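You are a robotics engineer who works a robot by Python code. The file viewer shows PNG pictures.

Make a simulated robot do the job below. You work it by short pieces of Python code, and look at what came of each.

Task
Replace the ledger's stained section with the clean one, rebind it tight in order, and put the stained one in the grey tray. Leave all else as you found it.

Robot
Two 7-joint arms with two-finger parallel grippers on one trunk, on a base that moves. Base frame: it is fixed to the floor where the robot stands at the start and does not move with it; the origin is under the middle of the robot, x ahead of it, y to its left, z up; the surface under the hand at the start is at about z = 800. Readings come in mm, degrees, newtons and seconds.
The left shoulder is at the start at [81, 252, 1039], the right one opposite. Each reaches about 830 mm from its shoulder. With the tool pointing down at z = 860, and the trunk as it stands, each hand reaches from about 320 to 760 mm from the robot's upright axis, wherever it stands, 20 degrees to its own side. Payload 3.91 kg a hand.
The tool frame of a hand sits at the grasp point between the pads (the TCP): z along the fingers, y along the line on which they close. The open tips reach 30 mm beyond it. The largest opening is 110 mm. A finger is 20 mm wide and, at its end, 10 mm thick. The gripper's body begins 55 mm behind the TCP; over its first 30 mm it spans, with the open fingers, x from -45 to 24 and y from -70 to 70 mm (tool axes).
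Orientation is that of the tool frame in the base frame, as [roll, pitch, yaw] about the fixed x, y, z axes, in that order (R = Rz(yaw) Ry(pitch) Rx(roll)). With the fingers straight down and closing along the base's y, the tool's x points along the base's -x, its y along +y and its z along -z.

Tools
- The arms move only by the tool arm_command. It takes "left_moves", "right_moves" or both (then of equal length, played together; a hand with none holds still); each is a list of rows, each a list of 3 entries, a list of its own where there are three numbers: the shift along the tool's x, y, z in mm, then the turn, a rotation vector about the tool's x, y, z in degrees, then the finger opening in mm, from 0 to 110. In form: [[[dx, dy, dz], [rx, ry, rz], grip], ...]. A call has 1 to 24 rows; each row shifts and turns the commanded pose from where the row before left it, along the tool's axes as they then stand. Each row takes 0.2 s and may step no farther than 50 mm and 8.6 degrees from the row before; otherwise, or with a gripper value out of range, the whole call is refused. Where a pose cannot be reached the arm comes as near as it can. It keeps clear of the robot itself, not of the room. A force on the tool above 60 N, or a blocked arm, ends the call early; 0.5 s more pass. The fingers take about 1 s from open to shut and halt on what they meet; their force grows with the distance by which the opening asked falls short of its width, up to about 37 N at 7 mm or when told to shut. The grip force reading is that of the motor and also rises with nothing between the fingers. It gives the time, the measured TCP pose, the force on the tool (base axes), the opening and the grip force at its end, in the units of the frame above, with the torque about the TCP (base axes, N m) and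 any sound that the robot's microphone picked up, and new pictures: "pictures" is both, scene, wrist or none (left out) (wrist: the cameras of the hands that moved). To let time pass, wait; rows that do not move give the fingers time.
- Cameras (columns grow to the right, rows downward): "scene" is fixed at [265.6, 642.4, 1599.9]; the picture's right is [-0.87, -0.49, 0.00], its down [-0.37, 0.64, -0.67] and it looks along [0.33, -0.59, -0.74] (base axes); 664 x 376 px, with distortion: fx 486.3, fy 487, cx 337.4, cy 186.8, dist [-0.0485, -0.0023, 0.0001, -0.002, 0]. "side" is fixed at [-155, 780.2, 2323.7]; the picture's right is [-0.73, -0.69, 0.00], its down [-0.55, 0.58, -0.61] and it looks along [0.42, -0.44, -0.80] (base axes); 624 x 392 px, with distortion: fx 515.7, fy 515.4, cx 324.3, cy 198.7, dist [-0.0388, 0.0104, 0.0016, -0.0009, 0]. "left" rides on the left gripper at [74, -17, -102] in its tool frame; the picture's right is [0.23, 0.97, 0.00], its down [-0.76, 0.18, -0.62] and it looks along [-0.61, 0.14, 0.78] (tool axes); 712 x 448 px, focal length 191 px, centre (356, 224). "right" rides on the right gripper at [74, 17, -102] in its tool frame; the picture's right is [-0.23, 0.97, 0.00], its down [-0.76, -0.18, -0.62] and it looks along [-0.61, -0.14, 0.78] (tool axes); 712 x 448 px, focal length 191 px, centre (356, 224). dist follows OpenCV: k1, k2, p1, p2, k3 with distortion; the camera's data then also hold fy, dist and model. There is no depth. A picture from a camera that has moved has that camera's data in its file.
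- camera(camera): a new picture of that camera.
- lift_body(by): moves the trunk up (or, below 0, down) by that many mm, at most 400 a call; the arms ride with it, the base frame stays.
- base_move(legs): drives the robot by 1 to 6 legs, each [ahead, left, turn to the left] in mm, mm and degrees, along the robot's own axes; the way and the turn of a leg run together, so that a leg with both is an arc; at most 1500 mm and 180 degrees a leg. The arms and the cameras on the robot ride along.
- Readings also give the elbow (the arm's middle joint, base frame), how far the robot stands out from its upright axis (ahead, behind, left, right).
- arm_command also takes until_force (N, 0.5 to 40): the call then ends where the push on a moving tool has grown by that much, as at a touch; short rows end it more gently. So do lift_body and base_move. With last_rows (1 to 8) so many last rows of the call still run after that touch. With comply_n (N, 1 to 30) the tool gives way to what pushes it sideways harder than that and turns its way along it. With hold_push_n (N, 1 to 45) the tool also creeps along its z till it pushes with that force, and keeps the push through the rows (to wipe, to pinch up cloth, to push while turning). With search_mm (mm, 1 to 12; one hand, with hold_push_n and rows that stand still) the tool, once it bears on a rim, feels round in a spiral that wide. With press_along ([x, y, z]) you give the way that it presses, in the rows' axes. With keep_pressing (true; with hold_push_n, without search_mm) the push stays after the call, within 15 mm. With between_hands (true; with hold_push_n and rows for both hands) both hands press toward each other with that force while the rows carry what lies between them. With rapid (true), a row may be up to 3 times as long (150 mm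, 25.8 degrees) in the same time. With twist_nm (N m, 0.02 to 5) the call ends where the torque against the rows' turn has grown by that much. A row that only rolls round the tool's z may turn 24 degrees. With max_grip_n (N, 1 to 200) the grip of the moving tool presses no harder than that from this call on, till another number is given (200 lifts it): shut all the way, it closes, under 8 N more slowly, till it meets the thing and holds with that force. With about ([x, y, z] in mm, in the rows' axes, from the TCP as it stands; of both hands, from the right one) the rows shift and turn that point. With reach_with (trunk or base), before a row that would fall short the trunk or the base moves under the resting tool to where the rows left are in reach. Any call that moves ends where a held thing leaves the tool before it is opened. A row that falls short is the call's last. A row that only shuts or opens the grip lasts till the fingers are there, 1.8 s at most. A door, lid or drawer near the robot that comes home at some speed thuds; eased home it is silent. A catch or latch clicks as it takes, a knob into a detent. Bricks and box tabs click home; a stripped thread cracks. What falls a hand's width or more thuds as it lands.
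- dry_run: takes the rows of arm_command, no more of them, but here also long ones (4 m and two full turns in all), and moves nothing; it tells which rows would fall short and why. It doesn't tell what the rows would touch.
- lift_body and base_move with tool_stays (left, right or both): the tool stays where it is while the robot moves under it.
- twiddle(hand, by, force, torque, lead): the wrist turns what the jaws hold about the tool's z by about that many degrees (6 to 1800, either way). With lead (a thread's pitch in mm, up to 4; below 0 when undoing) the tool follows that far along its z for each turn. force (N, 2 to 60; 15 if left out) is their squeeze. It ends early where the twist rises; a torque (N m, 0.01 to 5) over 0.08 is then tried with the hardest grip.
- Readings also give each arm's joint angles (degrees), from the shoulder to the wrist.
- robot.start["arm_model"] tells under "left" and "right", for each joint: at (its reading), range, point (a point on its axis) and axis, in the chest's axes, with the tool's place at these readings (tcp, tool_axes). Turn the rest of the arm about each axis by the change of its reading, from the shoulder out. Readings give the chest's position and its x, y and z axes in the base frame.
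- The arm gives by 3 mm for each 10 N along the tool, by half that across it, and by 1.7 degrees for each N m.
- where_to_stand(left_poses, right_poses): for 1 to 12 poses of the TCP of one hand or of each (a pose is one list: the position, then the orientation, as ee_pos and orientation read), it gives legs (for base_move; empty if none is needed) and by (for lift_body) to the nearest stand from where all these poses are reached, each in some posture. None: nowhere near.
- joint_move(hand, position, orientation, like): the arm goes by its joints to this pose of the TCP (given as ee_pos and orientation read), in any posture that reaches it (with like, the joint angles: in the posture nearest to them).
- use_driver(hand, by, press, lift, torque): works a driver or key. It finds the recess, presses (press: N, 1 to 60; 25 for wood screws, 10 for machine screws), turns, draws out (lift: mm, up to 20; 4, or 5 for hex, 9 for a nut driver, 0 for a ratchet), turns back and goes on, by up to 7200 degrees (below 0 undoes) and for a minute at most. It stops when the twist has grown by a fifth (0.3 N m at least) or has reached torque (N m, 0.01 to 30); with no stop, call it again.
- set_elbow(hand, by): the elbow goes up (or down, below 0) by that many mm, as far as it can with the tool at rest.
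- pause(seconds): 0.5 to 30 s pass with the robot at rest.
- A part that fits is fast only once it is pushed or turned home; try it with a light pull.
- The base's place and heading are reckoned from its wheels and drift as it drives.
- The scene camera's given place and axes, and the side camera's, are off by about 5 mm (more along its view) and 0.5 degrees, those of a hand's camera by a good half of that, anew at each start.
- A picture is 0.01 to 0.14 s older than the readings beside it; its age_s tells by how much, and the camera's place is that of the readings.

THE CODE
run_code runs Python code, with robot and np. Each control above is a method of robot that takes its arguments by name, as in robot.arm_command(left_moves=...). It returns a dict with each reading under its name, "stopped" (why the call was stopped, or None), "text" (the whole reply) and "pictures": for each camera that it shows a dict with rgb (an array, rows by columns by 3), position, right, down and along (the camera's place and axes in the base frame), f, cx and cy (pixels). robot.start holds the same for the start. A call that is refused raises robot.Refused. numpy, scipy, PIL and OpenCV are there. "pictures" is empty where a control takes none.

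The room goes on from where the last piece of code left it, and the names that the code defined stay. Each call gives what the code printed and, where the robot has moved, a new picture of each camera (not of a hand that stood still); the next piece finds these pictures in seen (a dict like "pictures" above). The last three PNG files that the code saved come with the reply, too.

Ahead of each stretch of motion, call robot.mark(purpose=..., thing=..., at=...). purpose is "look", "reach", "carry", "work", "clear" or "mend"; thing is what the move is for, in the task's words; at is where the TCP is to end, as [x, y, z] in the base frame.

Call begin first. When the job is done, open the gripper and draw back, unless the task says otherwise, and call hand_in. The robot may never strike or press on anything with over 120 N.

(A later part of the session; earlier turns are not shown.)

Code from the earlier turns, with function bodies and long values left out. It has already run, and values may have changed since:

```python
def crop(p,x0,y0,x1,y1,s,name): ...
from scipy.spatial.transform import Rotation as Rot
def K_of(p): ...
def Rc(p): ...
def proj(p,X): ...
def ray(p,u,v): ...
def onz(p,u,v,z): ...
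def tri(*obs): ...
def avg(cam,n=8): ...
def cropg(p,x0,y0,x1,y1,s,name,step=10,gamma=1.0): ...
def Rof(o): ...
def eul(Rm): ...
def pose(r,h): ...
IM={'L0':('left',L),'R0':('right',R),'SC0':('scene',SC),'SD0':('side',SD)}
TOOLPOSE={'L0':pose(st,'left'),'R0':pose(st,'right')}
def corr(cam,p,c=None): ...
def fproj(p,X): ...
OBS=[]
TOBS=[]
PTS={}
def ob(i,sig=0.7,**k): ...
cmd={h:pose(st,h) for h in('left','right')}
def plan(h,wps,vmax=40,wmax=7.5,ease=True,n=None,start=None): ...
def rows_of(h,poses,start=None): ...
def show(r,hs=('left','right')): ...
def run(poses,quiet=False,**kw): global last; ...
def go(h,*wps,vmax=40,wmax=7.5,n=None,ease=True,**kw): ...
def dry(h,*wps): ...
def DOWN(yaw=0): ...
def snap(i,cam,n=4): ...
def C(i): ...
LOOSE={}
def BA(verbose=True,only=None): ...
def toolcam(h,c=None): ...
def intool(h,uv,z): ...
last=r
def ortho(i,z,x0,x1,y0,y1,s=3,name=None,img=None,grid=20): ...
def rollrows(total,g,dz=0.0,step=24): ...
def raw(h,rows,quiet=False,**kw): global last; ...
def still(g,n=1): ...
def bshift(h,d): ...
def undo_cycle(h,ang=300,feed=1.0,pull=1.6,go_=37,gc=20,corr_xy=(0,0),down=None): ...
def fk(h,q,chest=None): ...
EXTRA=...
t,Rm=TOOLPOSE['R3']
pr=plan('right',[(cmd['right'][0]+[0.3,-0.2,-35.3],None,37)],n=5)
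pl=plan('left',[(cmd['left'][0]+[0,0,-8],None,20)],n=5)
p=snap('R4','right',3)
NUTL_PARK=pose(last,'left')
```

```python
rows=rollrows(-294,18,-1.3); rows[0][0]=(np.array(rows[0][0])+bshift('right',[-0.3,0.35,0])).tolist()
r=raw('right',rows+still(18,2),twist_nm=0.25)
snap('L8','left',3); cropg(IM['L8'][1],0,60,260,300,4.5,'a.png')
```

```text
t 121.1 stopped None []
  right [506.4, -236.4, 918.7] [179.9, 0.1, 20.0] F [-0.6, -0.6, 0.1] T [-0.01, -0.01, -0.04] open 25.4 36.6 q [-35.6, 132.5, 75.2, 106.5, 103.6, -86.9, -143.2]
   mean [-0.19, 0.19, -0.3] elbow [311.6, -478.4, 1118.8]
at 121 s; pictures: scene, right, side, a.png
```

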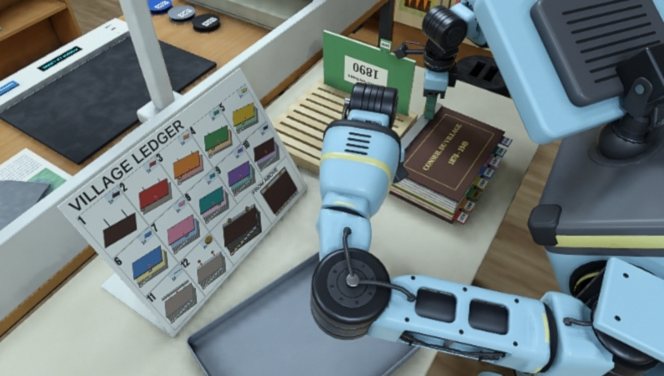

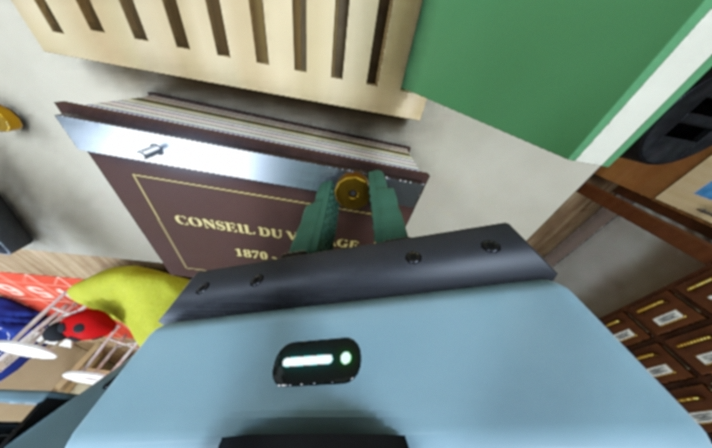

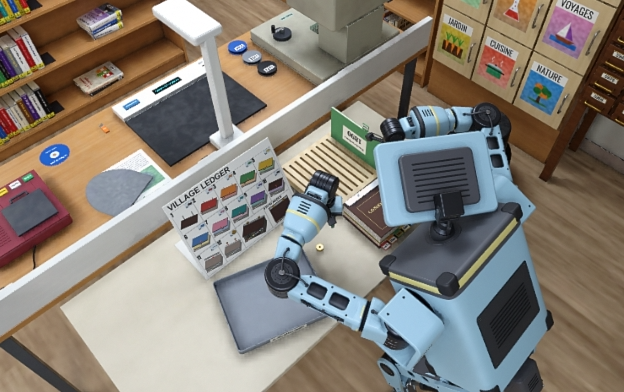

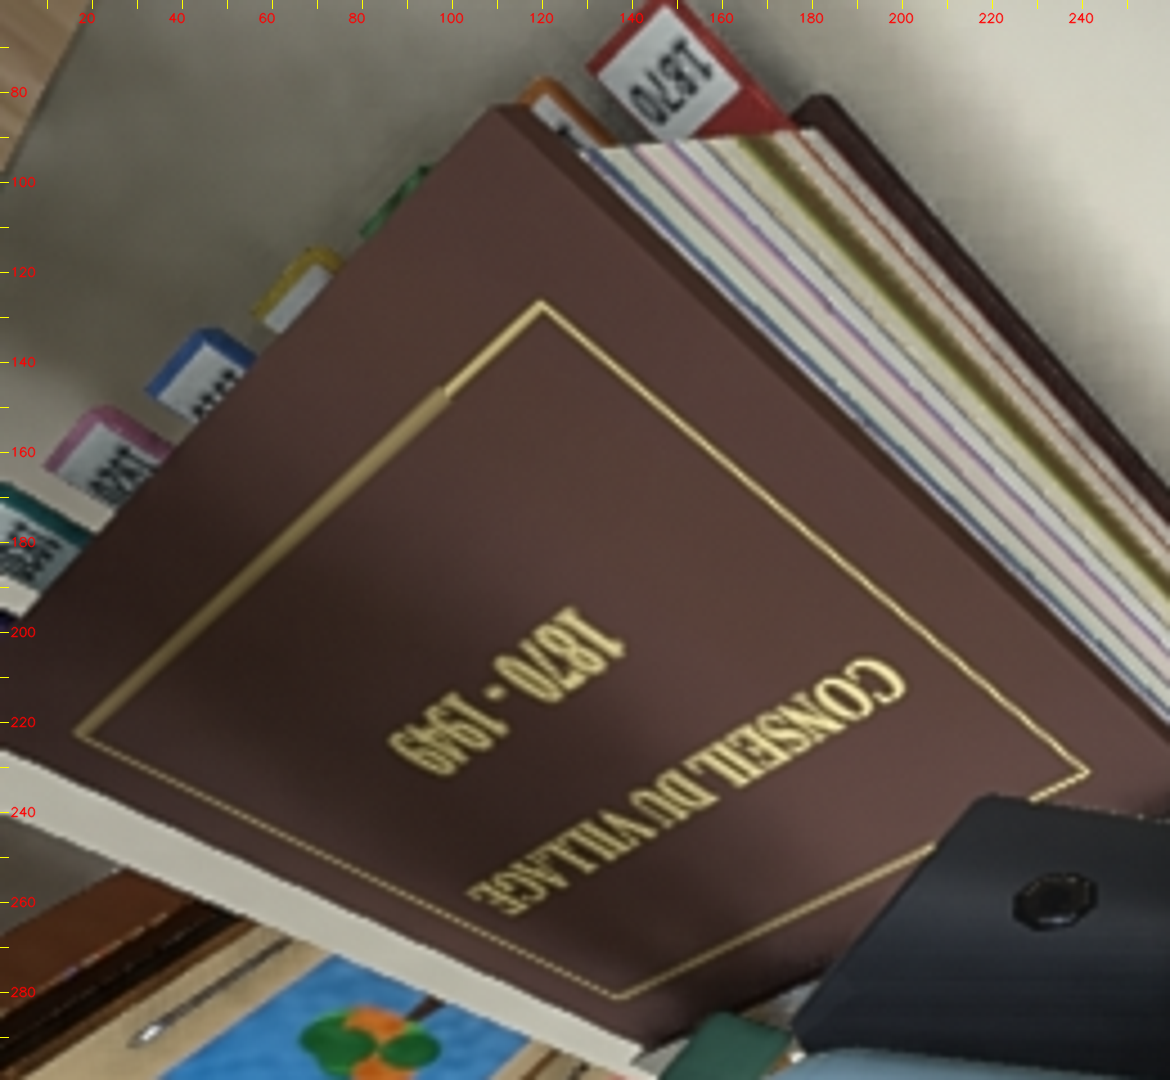

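```python
snap('R5','right',3)
for k in range(5):
    r=undo_cycle('right',gc=19,down=0.6 if k==0 else None,pull=1.6)
    if r['stopped'] or r['right_wrist_force'][2]>-1.6 or np.hypot(*r['right_wrist_force'][:2])>6: break
p=snap('R6','right',3); cropg(p,280,130,440,260,7,'a.png')
```

```text
128.6 None [505.1, -237.0, 921.1] F [-1.6, 0.8, -5.6] mean [-0.59, 1.17, -5.87] T [0.0, 0.0, 0.06] 25.4 36.2 [-86.7, -143.3]
136.5 None [506.5, -235.8, 920.5] F [-1.5, 0.8, -4.8] mean [-0.92, 1.6, -4.47] T [-0.04, 0.04, 0.05] 24.4 22.2 [-87.8, -143.1]
144.3 None [507.5, -236.3, 923.0] F [1.6, -1.2, -3.7] mean [1.18, -1.75, -2.66] T [-0.03, 0.0, -0.04] 25.7 36.7 [-88.0, -143.1]
152.2 None [506.5, -235.3, 925.5] F [0.2, 0.7, -1.5] mean [-0.21, 0.23, -0.68] T [0.0, -0.01, 0.03] 25.6 36.6 [-88.5, -143.3]
at 152 s; pictures: scene, right, side, a.png
```

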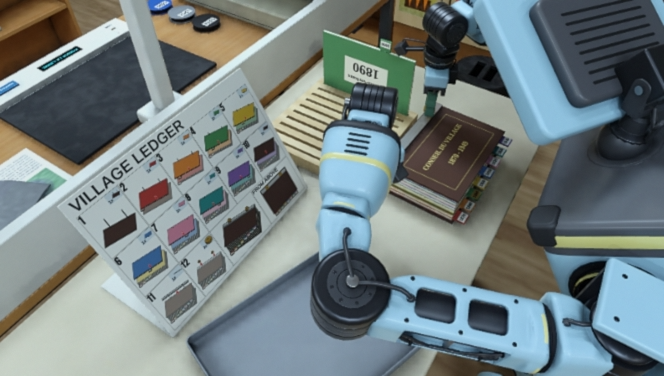

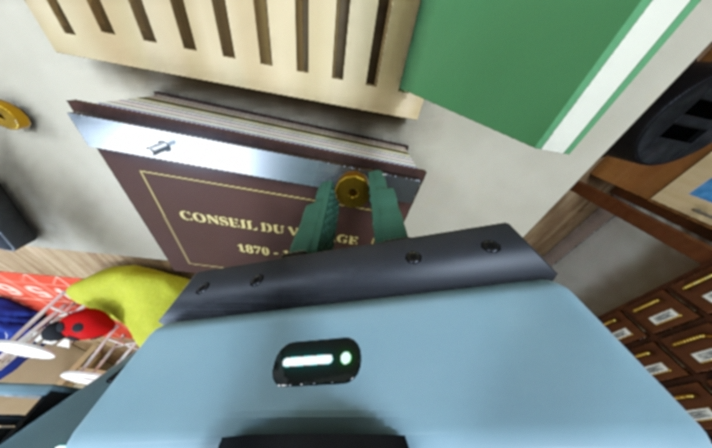

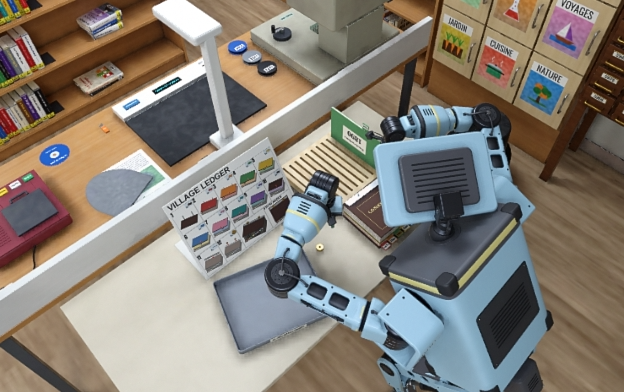

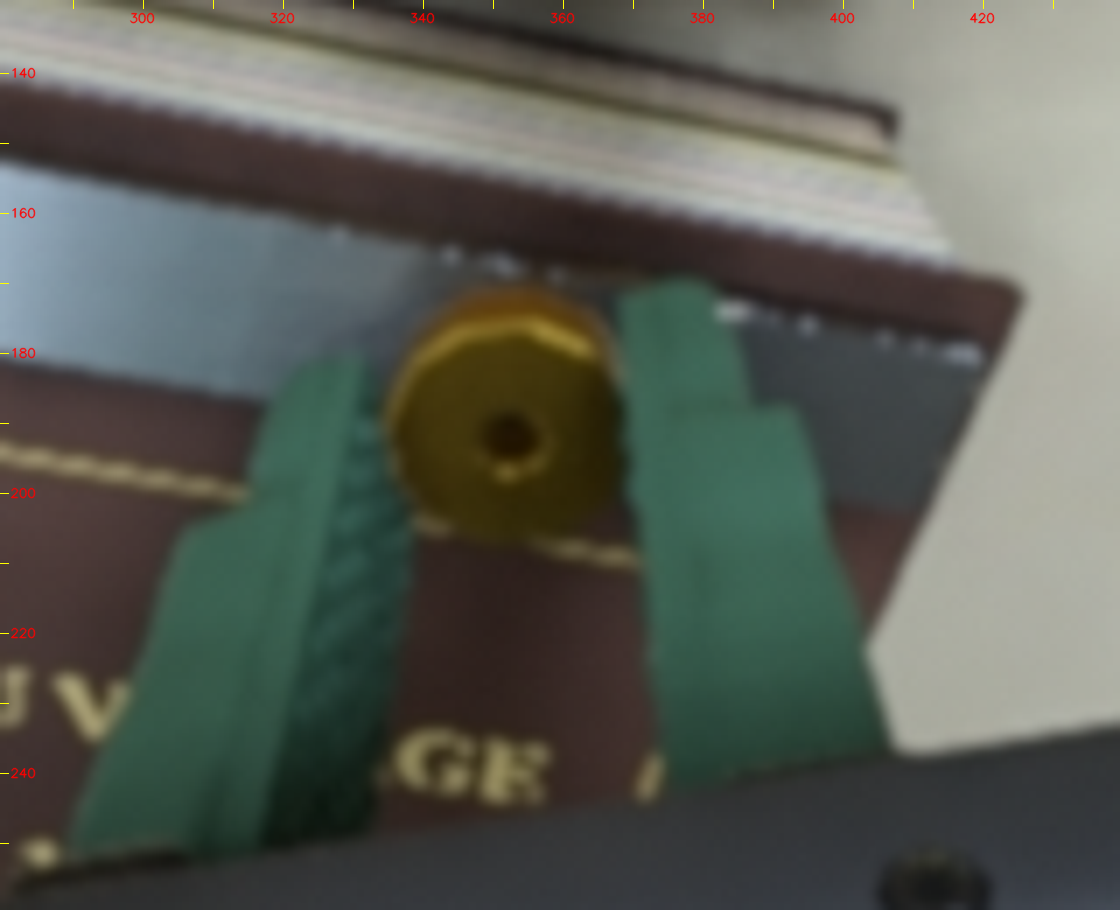

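```python
robot.mark(purpose='carry',thing="ledger's right nut",at=[590,-420,832])
r=raw('right',[[[0,0,-3],[0,0,0],19],[[0,0,-5],[0,0,0],19],[[0,0,-5],[0,0,0],19],[[0,0,-5],[0,0,0],19]],until_force=4)
print(cmd['right'][0],eul(cmd['right'][1]),cmd['left'][0])
dry('right',((495,-280,955),DOWN(175)),((520,-375,940),DOWN(140)),((590,-420,870),DOWN(100)),((590,-420,830),DOWN(90)))
dry('left',((511,-100,960),DOWN(-85)),((511.5,-166,940),DOWN(-94.3)),((511.5,-166,905),DOWN(-94.3)),((511.5,-166,940),DOWN(-94.3)),((460,55,940),DOWN(-3)),((460,55,830),DOWN(-3)))
```

```text
t 153.5 stopped None []
  right [505.6, -236.8, 943.5] [179.9, 0.0, 20.0] F [-0.1, -0.1, -0.5] T [0.0, 0.0, 0.0] open 25.6 35.7 q [-33.9, 132.6, 77.7, 105.6, 105.5, -90.2, -143.4]
   mean None elbow [312.2, -478.4, 1126.2]
[ 505.5 -235.8  941. ] [180.   0.  20.] [503.  90. 940.]
every row is in reach
left hand would fall short: row 2, 3, 4, 5 (row 2: the arm would meet the robot's body; short by 43.0 mm and 6.0 degrees; another posture of the arm reaches the last pose; with reach_with the robot looks for a place from which the rows are in reach)
at 153 s; pictures: scene, right, side
```

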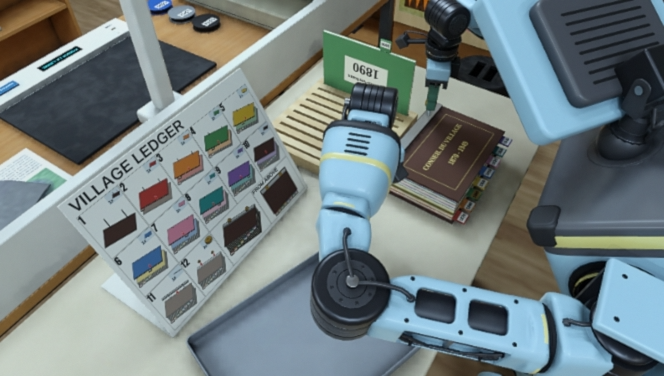

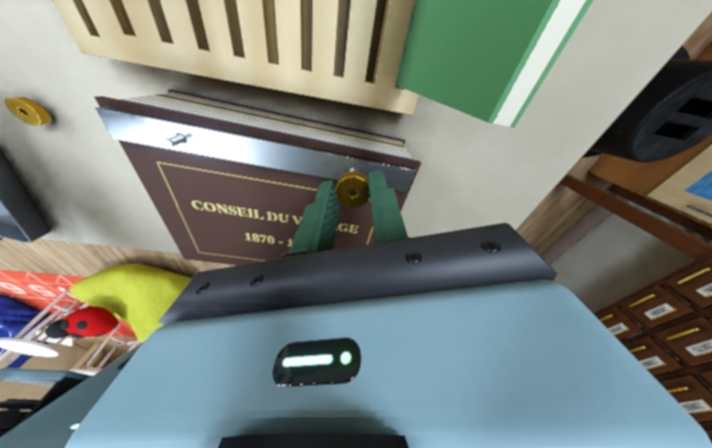

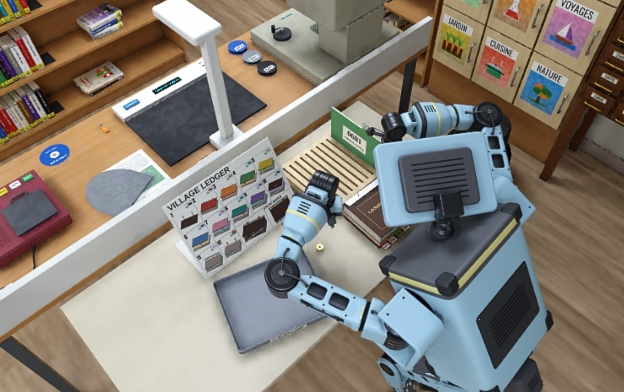

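```python
def sync(h,w=0.5):
    p,Rm=pose(last,h); c,Rc_=cmd[h]
    cmd[h]=(c+w*(p-c),Rc_@Rot.from_rotvec(w*0.6*Rot.from_matrix(Rc_.T@Rm).as_rotvec()).as_matrix())
sync('right',0.7); sync('left')
pr=plan('right',[((497,-278,956),DOWN(178)),((520,-375,940),DOWN(140)),((585,-418,875),DOWN(102)),((590,-420,839),DOWN(92))],n=17,wmax=8)
pl=plan('left',[((512,-140,950),DOWN(-94.3),40)],n=11)
pl=[(cmd['left'][0],cmd['left'][1],42)]*5+pl+[pl[-1]]
r=run({'left':pl,'right':pr})
r=raw('right',[[[0,0,1.5],[0,0,0],19] for _ in range(10)],until_force=2.0)
p=snap('L9','left',4); cropg(p,240,0,520,260,4.3,'a.png')
dry('left',((511.5,-166,905),DOWN(-94.3)),((511.5,-166,940),DOWN(-94.3)),((460,55,940),DOWN(-3)),((460,55,830),DOWN(-3)))
```

```text
t 157.1 stopped None []
  left [510.2, -126.6, 951.8] [-179.8, -0.1, 88.5] F [0.1, 0.6, 0.0] T [0.02, -0.02, 0.01] open 39.8 0.1 q [131.2, -12.1, -80.2, 60.5, 92.5, -100.9, -18.0]
  right [587.3, -420.0, 849.0] [-179.8, -0.4, -85.2] F [0.1, -0.5, -0.2] T [0.01, 0.03, -0.02] open 25.6 37.0 q [-41.8, 125.8, 67.5, 78.8, 100.0, -81.3, -72.6]
t 159.9 stopped stopped in row 10 (right hand): the force on the tool changed by as much as was asked; the commanded pose now lies on the row's line, as far along as the tool got []
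  right [589.3, -419.3, 836.0] [-179.8, -0.4, -85.1] F [-0.6, -0.6, -0.1] T [0.03, 0.01, -0.01] open 25.6 36.5 q [-43.0, 126.2, 67.0, 78.3, 99.9, -79.7, -72.8]
   mean None elbow [298.6, -502.9, 1073.8]
left hand would fall short: row 1, 2, 3 (row 1: the arm would meet the robot's body; short by 52.0 mm and 0.0 degrees; another posture of the arm reaches the last pose; with reach_with the robot looks for a place from which the rows are in reach)
at 160 s; pictures: scene, right, left, side, a.png
```

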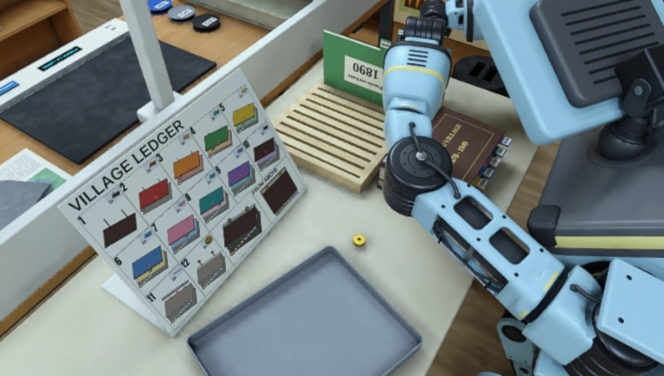

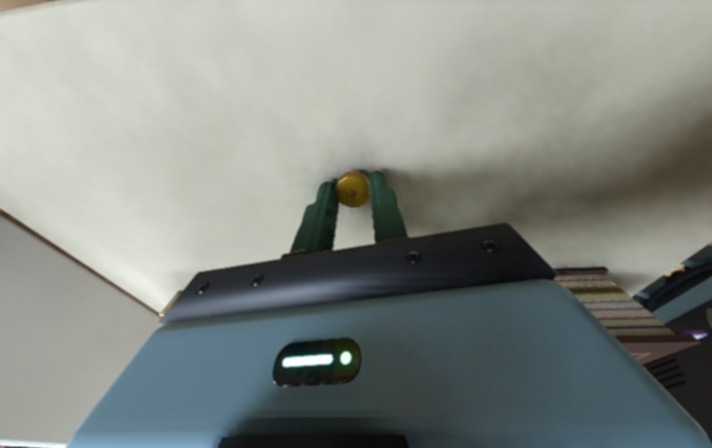

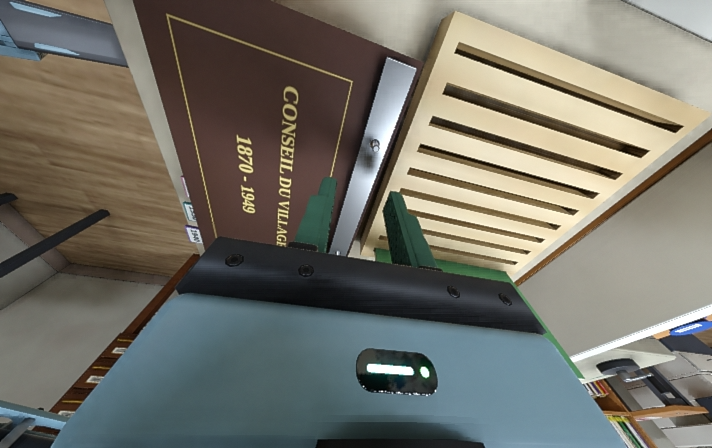

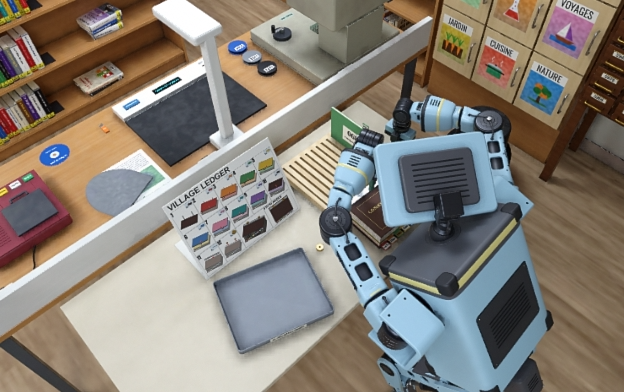

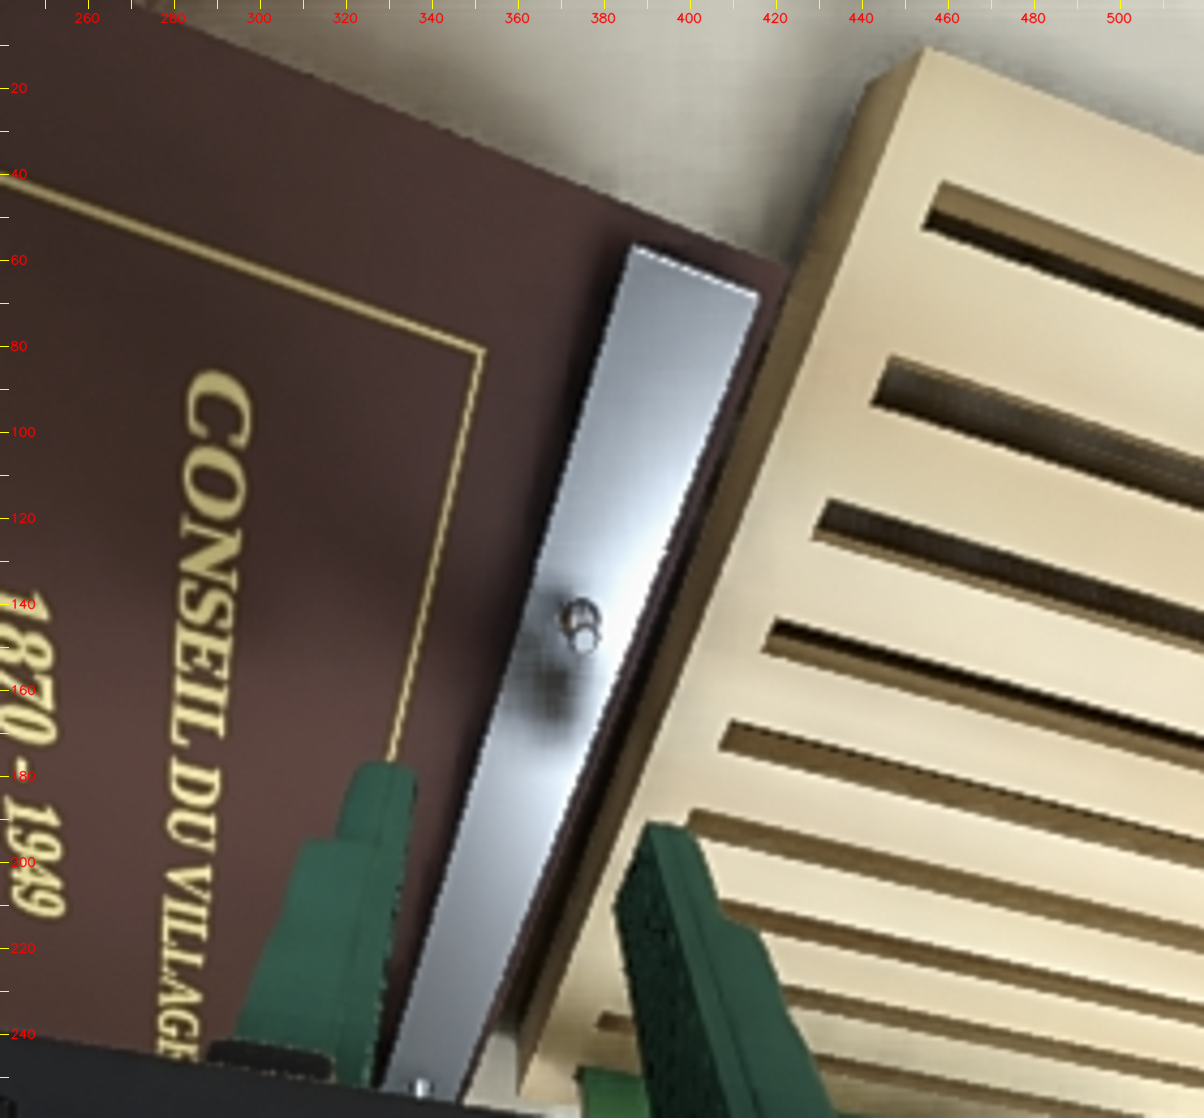

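```python
STD=('t:','left_','right_','trunk travel','robot x','stands out','chest')
def notes(r):
    for l in r['text'].split('\n'):
        if l.strip() and not l.startswith(STD): print('   >>',l)
_show=show
def show(r,hs=('left','right')): _show(r,hs); notes(r)
NUTR_PARK=pose(last,'right'); cmd['left']=pose(last,'left')
def HOR(yaw=0,pitch=0,roll=0,up=1):
    # tool z ahead; up=+1: tool y up (camera on the left); pitch>0 = nose down; roll about ahead axis
    B=np.array([[0,0,1],[up,0,0],[0,up,0]],float)
    return Rot.from_euler('ZYX',[yaw,pitch,roll],degrees=True).as_matrix()@B
print(np.linalg.det(HOR()),np.linalg.det(HOR(up=-1)))
def P6(p,Rm): return list(map(float,p))+list(map(float,eul(Rm)))
for up in(1,-1):
    rp=[P6((312,-262,866),HOR(-4,up=up)),P6((312,-262,920),HOR(-4,up=up)),P6((322,-140,834),HOR(-4,up=up)),P6((322,-140,920),HOR(-4,up=up)),P6((215,-540,812),HOR(-4,up=up)),P6((225,-420,845),HOR(-4,up=up)),P6((322,-108,826),HOR(-4,up=up))]
    lp=[P6((324,-108,826),HOR(-4,up=-up)),P6((324,-108,920),HOR(-4,up=-up)),P6((380,450,850),HOR(-21,11,up=-up))]
    print(up,'right',robot.where_to_stand(right_poses=rp)['text'])
    print(up,'right+rack',robot.where_to_stand(right_poses=rp+[P6((645,-276,1020),DOWN(-3)),P6((645,-276,1060),DOWN(-3))])['text'])
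    print(up,'left',robot.where_to_stand(left_poses=lp)['text'])
    print(up,'both',robot.where_to_stand(left_poses=lp,right_poses=rp)['text'])
```

```text
1.0 1.0
1 right legs: [[-225.0, 75.0, 0.0]]
by: 0.0
1 right+rack legs: [[75.0, 75.0, 0.0], [0.0, 0.0, 15.0]]
by: 200.0
1 left legs: [[-75.0, -150.0, 0.0]]
by: 0.0
1 both legs: [[-225.0, 75.0, 0.0], [0.0, 0.0, -30.0]]
by: 100.0
-1 right legs: []
by: 200.0
-1 right+rack legs: [[75.0, 75.0, 0.0], [0.0, 0.0, 15.0]]
by: 200.0
-1 left legs: []
by: 100.0
-1 both legs: [[-75.0, -75.0, 0.0]]
by: 100.0
at 160 s; pictures: scene, side
```

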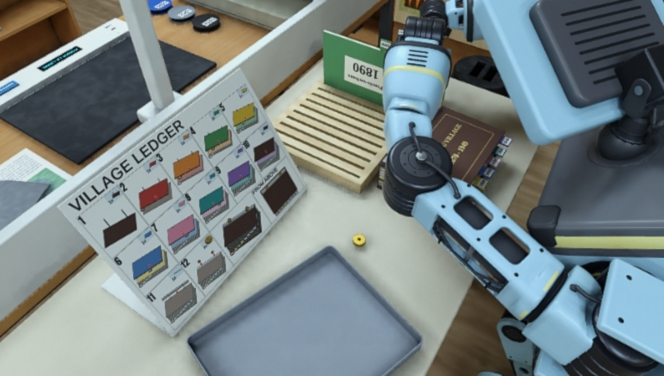

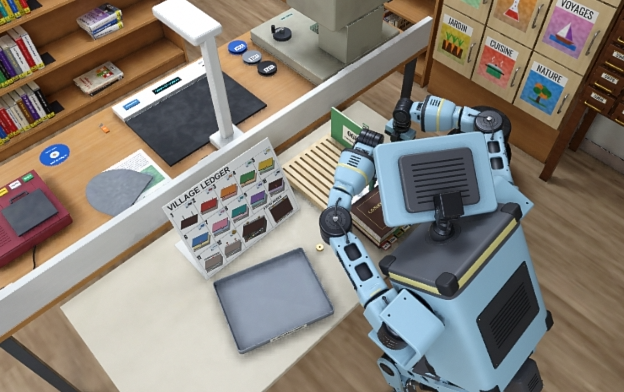

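```python
cropg(IM['L9'][1],340,115,410,175,14,'a.png',step=5)
cropg(IM['R6'][1],40,60,240,220,5.5,'b.png')
cropg(IM['L9'][1],100,0,260,260,4.3,'c.png')
print(proj(C('L9'),[PTS[n] for n in['nutL','rackNL','grBN']]))
```

```text
[[373.5 142.9]
 [454.1   7.1]
 [375.5 246.8]]
at 160 s; pictures: a.png, b.png, c.png
```

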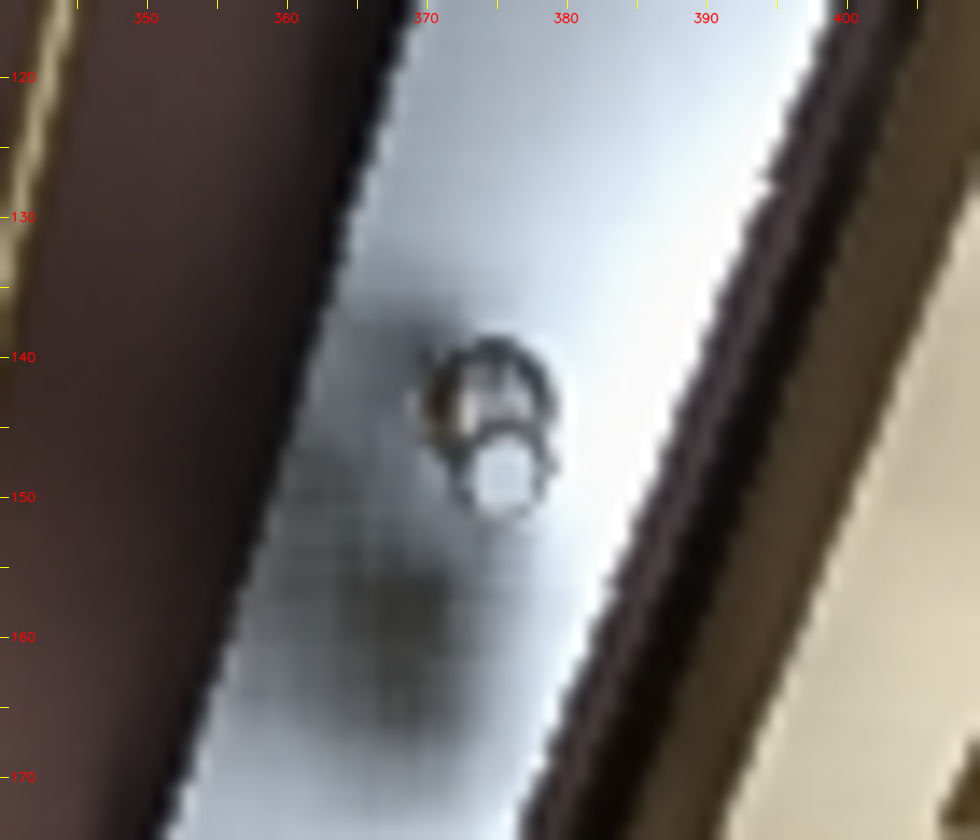

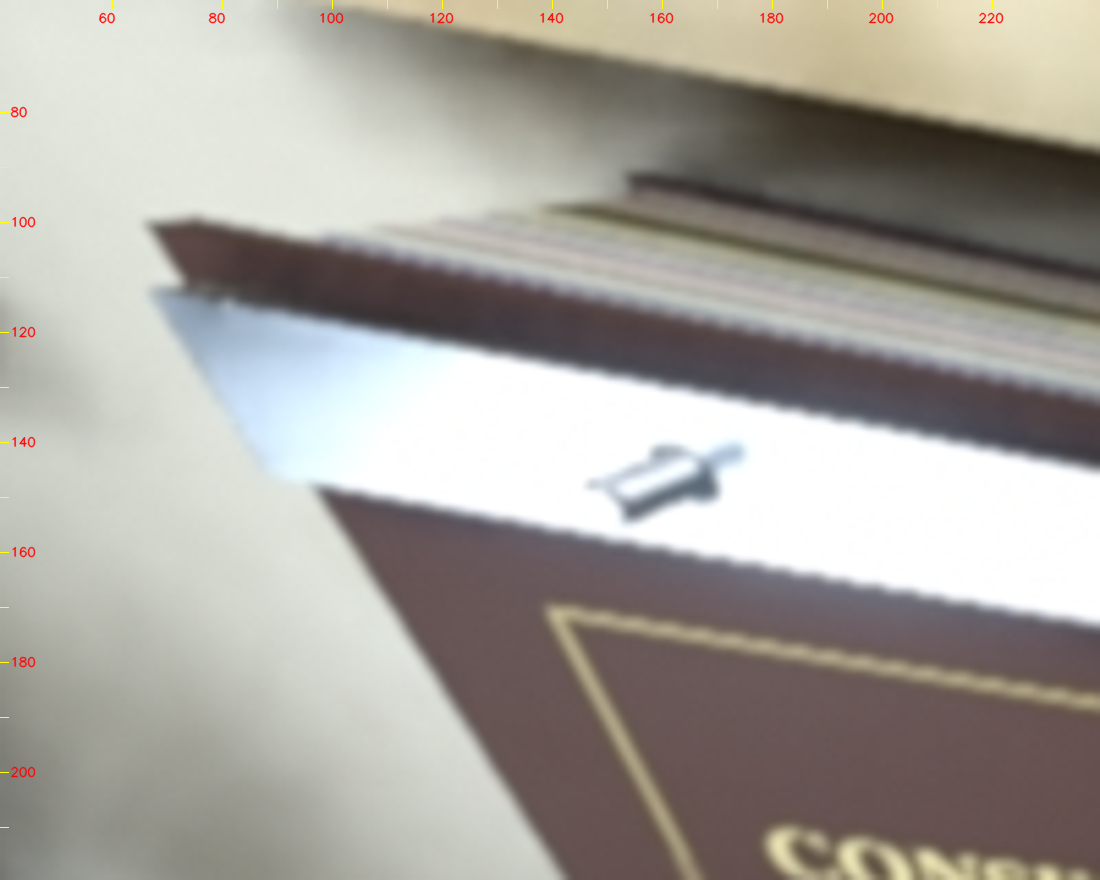

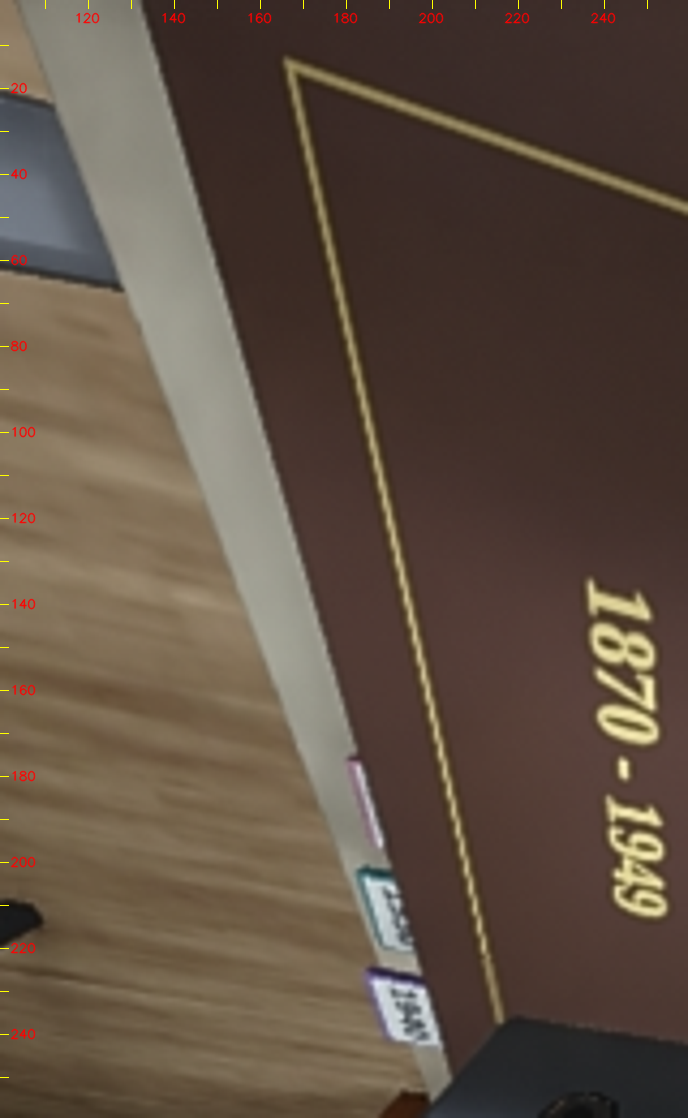

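```python
ob('L9',0.5,gFL3=(352,81),gNL3=(167,14.3),barLn3=(387,56.5),barLf3=(416,68),tipL=(375.5,148.5),holeL=(374.7,143.3),rackNL=(455,10.5),grBN=(374.5,248),tipR=(337.3,252.3))
ob('R6',0.8,gFL3=(140,170.3),barLn3=(89,146.5),barLf3=(67,112),tipL=(151.5,150),holeL=(164.5,145.5),cFL3=(66.5,100.5),rackNR=(426,98.5),cFR3=(426,171.5))
ob('L8',0.6,gFL3=(241,231),gNL3=(120,127),gNR3=(17,222.7),gFR3=(137.3,281),cNL3=(110,83),cNR3=(-6,223.5))
OBS[:]=[o for o in OBS if not(o[0]=='L8' and o[1]=='cNR3') and not (o[0]=='R6' and o[1]=='rackNR')]
def rectres(P,s):
    a,b,c,d=[P[n+s] for n in('gFL','gFR','gNL','gNR')]
    return np.r_[(a-b-c+d)[:2]/0.4,np.array([x[2]-P['gFL'][2] for x in(a,b,c,d)])/0.3,(np.linalg.norm(a-b)-np.linalg.norm(P['gFL']-P['gFR']))/0.4,(np.linalg.norm(a-c)-np.linalg.norm(P['gFL']-P['gNL']))/0.4,np.dot(a-b,a-c)/211/0.4]
EXTRA+=[lambda P:rectres(P,'3'),lambda P:np.array([P[n][2]-P['barLn'][2] for n in('barLn3','barLf3','holeL')])/0.4,
  lambda P:np.array([P[n][2]-P['gFL'][2] for n in('cFL3','cFR3','cNL3')])/0.4,lambda P:(P['tipL'][2]-P['tipR'][2])/0.3,lambda P:(P['tipL']-P['holeL'])[:2]/0.8]
BA(only=['gFL3','gFR3','gNL3','gNR3','barLn3','barLf3','tipL','tipR','holeL','cFL3','cFR3','cNL3','nutL','nutR2','gFR2','gNR2','grTN','grTF','grBN','grBF'])
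d=PTS['gFL3']-PTS['gFR3']; print('yaw',np.degrees(np.arctan2(-d[0],d[1])),np.linalg.norm(d))
```

```text
left [0.24, 0.17, 0.01, -2.92, -2.26, 1.05]
right [0.52, 0.17, -0.12, 2.15, 3.24, 2.84]
scene [0.08, -0.55, 0.41, 3.19, 0.01, -10.85]
side [0.24, 0.07, 0.03, -0.92, 0.28, 2.68]
L0 [0.03, 0.04, -0.02, -0.2, 0.12, 0.03]
L1 [0.05, 0.01, -0.08, 1.25, 0.2, -1.68]
L2 [-0.01, 0.05, -0.02, -0.55, 0.4, -0.85]
L8 [-0.01, -0.02, -0.01, 0.04, -0.07, 0.03]
L9 [-0.02, -0.03, 0.07, -0.33, -0.9, 0.34]
R0 [0.05, -0.01, -0.01, 0.45, 0.51, 0.08]
R1 [-0.02, -0.03, 0.01, 0.11, -0.16, -0.23]
R3 [0.05, 0.08, 0.02, -0.19, 0.16, 0.41]
R6 [-0.03, 0.01, -0.05, 0.31, -0.51, -0.11]
barLf3 [533.  -44.  882.4]
barLn3 [511.4 -42.3 882.4]
cFL3 [538.2 -40.1 875.3]
cFR3 [ 517.9 -295.6  875.3]
cNL3 [353.8 -22.8 875.3]
gFL3 [491.1 -60.  875.3]
gFR2 [ 473.6 -270.8  875.1]
gFR3 [ 473.8 -270.4  875.3]
gNL3 [369.8 -50.1 875.3]
gNR2 [ 352.  -261.4  875.1]
gNR3 [ 352.4 -260.5  875.3]
grBF [ 817.6 -280.5  830.8]
grBN [ 568.6 -269.9  830.8]
grTF [ 816.9 -281.6  988. ]
grTN [ 567.3 -269.3  988.1]
holeL [518.1 -97.6 882.5]
nutL [515.8 -96.3 896.1]
nutR2 [ 506.2 -237.2  895.9]
tipL [518.2 -98.  894.6]
tipR [ 504.8 -224.1  894.6]
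big [('R0', 'barRn', [1.6, 1.5]), ('L1', 'barRf', [-2.3, -1.1]), ('L0', '(10, -55, 30)', [1.9, 0.0]), ('L0', '(-10, -55, 30)', [1.6, 1.2]), ('R0', '(-10, -55, 30)', [0.3, 2.1]), ('R0', '(10, 55, 30)', [-1.4, -1.5]), ('R0', '(-10, 55, 30)', [-1.4, 0.3]), ('L1', '(10, -23.7, 30)', [1.8, -0.7]), ('L1', '(10, 23.7, 30)', [-0.1, -1.6]), ('L1', '(-10, 23.7, 30)', [-1.5, 0.2]), ('L2', '(10, -20.4, 30)', [2.2, 1.3]), ('L2', '(-10, 20.4, 30)', [-1.3, 1.7]), ('R3', '(-10, -22, 30)', [1.6, 2.4])] cost 54.1
yaw -4.712098856741539 211.09558992288734
at 160 s; pictures: none, as the robot has not moved
```

```python
OBS[:]=[o for o in OBS if o[1]!='tipR']; EXTRA.pop(-2)
LY=-4.75
dry('left',((515.7,-125,930),DOWN(-90+LY)),((515.7,-125,908),DOWN(-90+LY)))
robot.mark(purpose='clear',thing="ledger's right nut",at=[560,-420,950])
r=raw('right',still(42),quiet=True)
robot.mark(purpose='reach',thing="ledger's clamp bar",at=[515.7,-125,908])
pr=plan('right',[(cmd['right'][0]+[0,0,30],None,42),((560,-420,950),None,42)],n=6)
pl=plan('left',[((515.7,-125,930),DOWN(-90+LY),38),((515.7,-125,909),None,38)],n=5)
r=run({'left':pl+[pl[-1]],'right':pr})
p=snap('L10','left',3); cropg(p,290,110,450,260,7,'a.png')
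```

```text
every row is in reach
t 162.1 stopped None []
  left [517.8, -126.1, 908.1] [-179.7, -0.1, 85.2] F [0.4, 0.0, 0.6] T [0.0, 0.02, 0.05] open 37.9 0.1 q [126.8, -11.6, -82.3, 61.3, 89.4, -97.8, -21.8]
  right [558.3, -419.8, 950.2] [-179.9, 0.1, -85.7] F [0.7, 0.0, 0.8] T [0.03, 0.03, 0.01] open 41.5 0.1 q [-29.5, 122.4, 68.1, 83.9, 103.8, -92.5, -70.5]
   >> left joints allow a turn about the tool's z of: [150.0, -190.0]
   >> right joints allow a turn about the tool's z of: [240.0, -100.0]
at 162 s; pictures: scene, right, left, side, a.png
```

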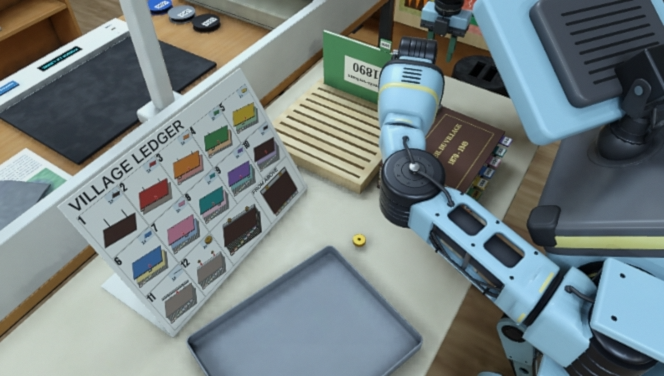

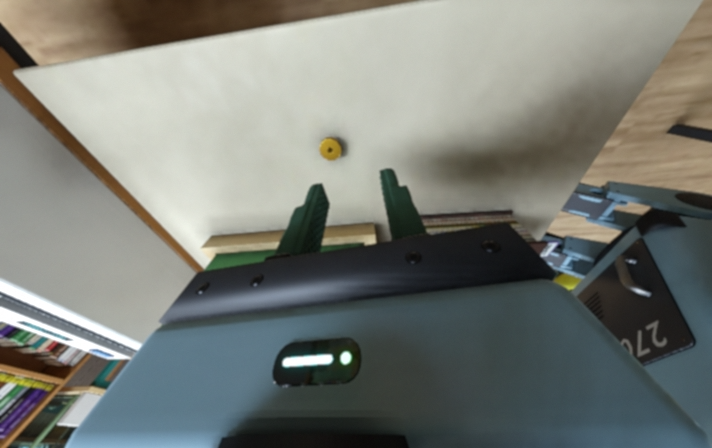

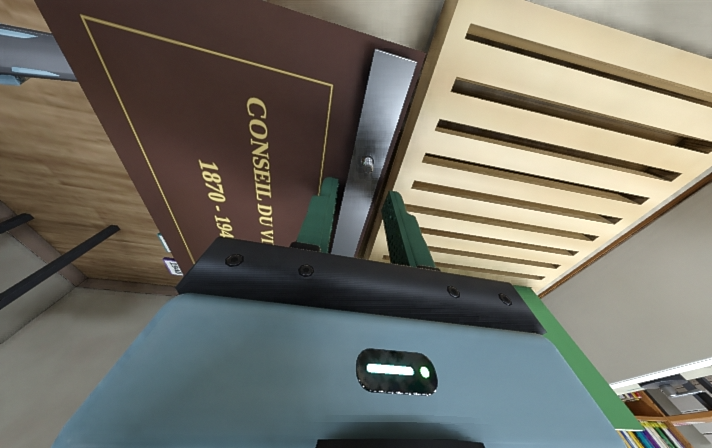

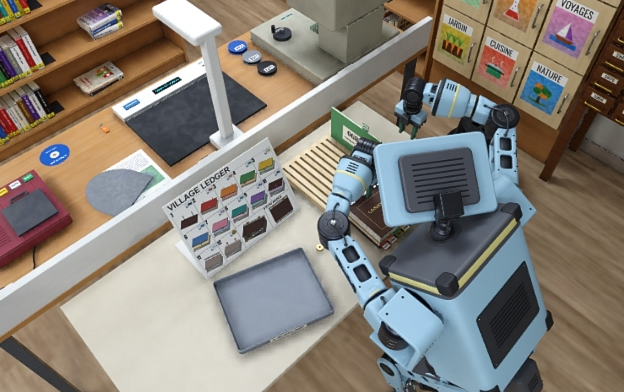

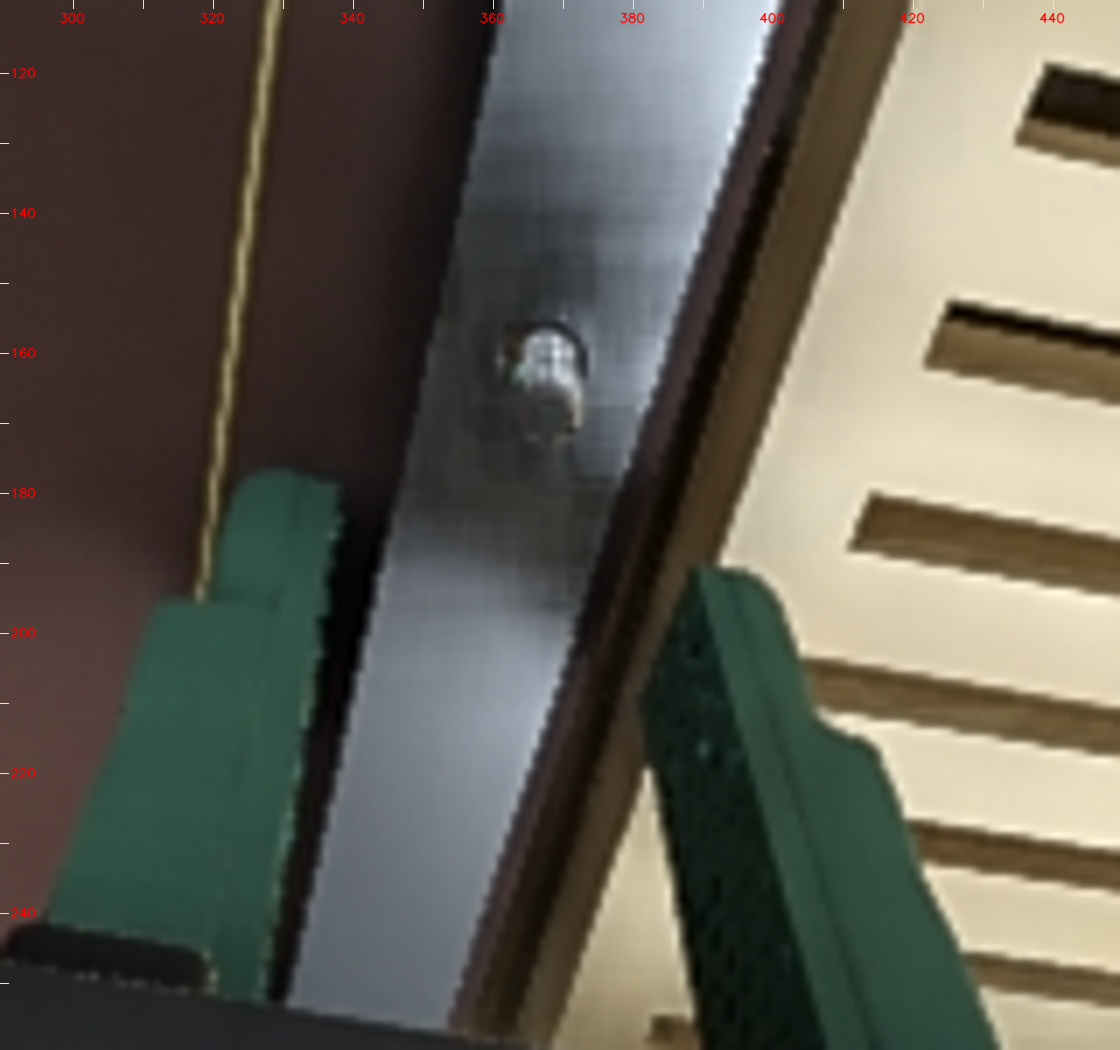

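```python
zt=908.5-882.4
a=[intool('left',uv,zt) for uv in[(361,112),(347,179),(332,250),(400.7,112),(377.5,182),(353.7,255)]]
print(np.array(a)); print('hole',intool('left',(367.3,161),zt))
off=np.mean([x[1] for x in a]); print(off)
robot.mark(purpose='carry',thing="ledger's clamp bar",at=[460,52,832])
r=raw('left',[[[0,float(off),0.5],[0,0,0],32]]+still(10,2))
BAR_PICK=pose(r,'left'); snap('L11','left',3)
r=raw('left',[[[0,0,-3],[0,0,0],10]]+[[[0,0,-5],[0,0,0],10]]*4+still(10,3),until_force=9)
snap('L12','left',3); cropg(IM['L12'][1],290,60,450,260,5.5,'a.png')
```

```text
[[ 55.9 -13.7  26.1]
 [ 13.  -13.4  26.1]
 [-62.1 -12.9  26.1]
 [ 61.1   8.7  26.1]
 [ 15.7   8.6  26.1]
 [-64.3   8.9  26.1]]
hole [28.9 -2.6 26.1]
-2.3016471916898555
t 162.9 stopped None []
  left [516.1, -126.2, 907.6] [-179.7, -0.1, 85.2] F [0.5, -0.8, -0.7] T [-0.04, 0.03, 0.02] open 21.4 36.9 q [126.7, -11.2, -82.2, 62.3, 89.4, -97.9, -21.0]
   >> left joints allow a turn about the tool's z of: [150.0, -190.0]
   mean [0.27, -0.25, 0.0] elbow [400.9, 159.3, 1057.1]
t 164.7 stopped None []
  left [513.3, -125.6, 931.1] [-179.7, -0.2, 85.2] F [0.3, 0.8, -1.4] T [0.07, 0.01, -0.01] open 21.4 36.6 q [128.7, -11.7, -80.5, 61.3, 90.3, -100.0, -21.4]
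   >> left joints allow a turn about the tool's z of: [150.0, -190.0]
   mean [0.02, -0.15, -1.09] elbow [399.5, 154.0, 1070.5]
at 165 s; pictures: scene, left, side, a.png
```

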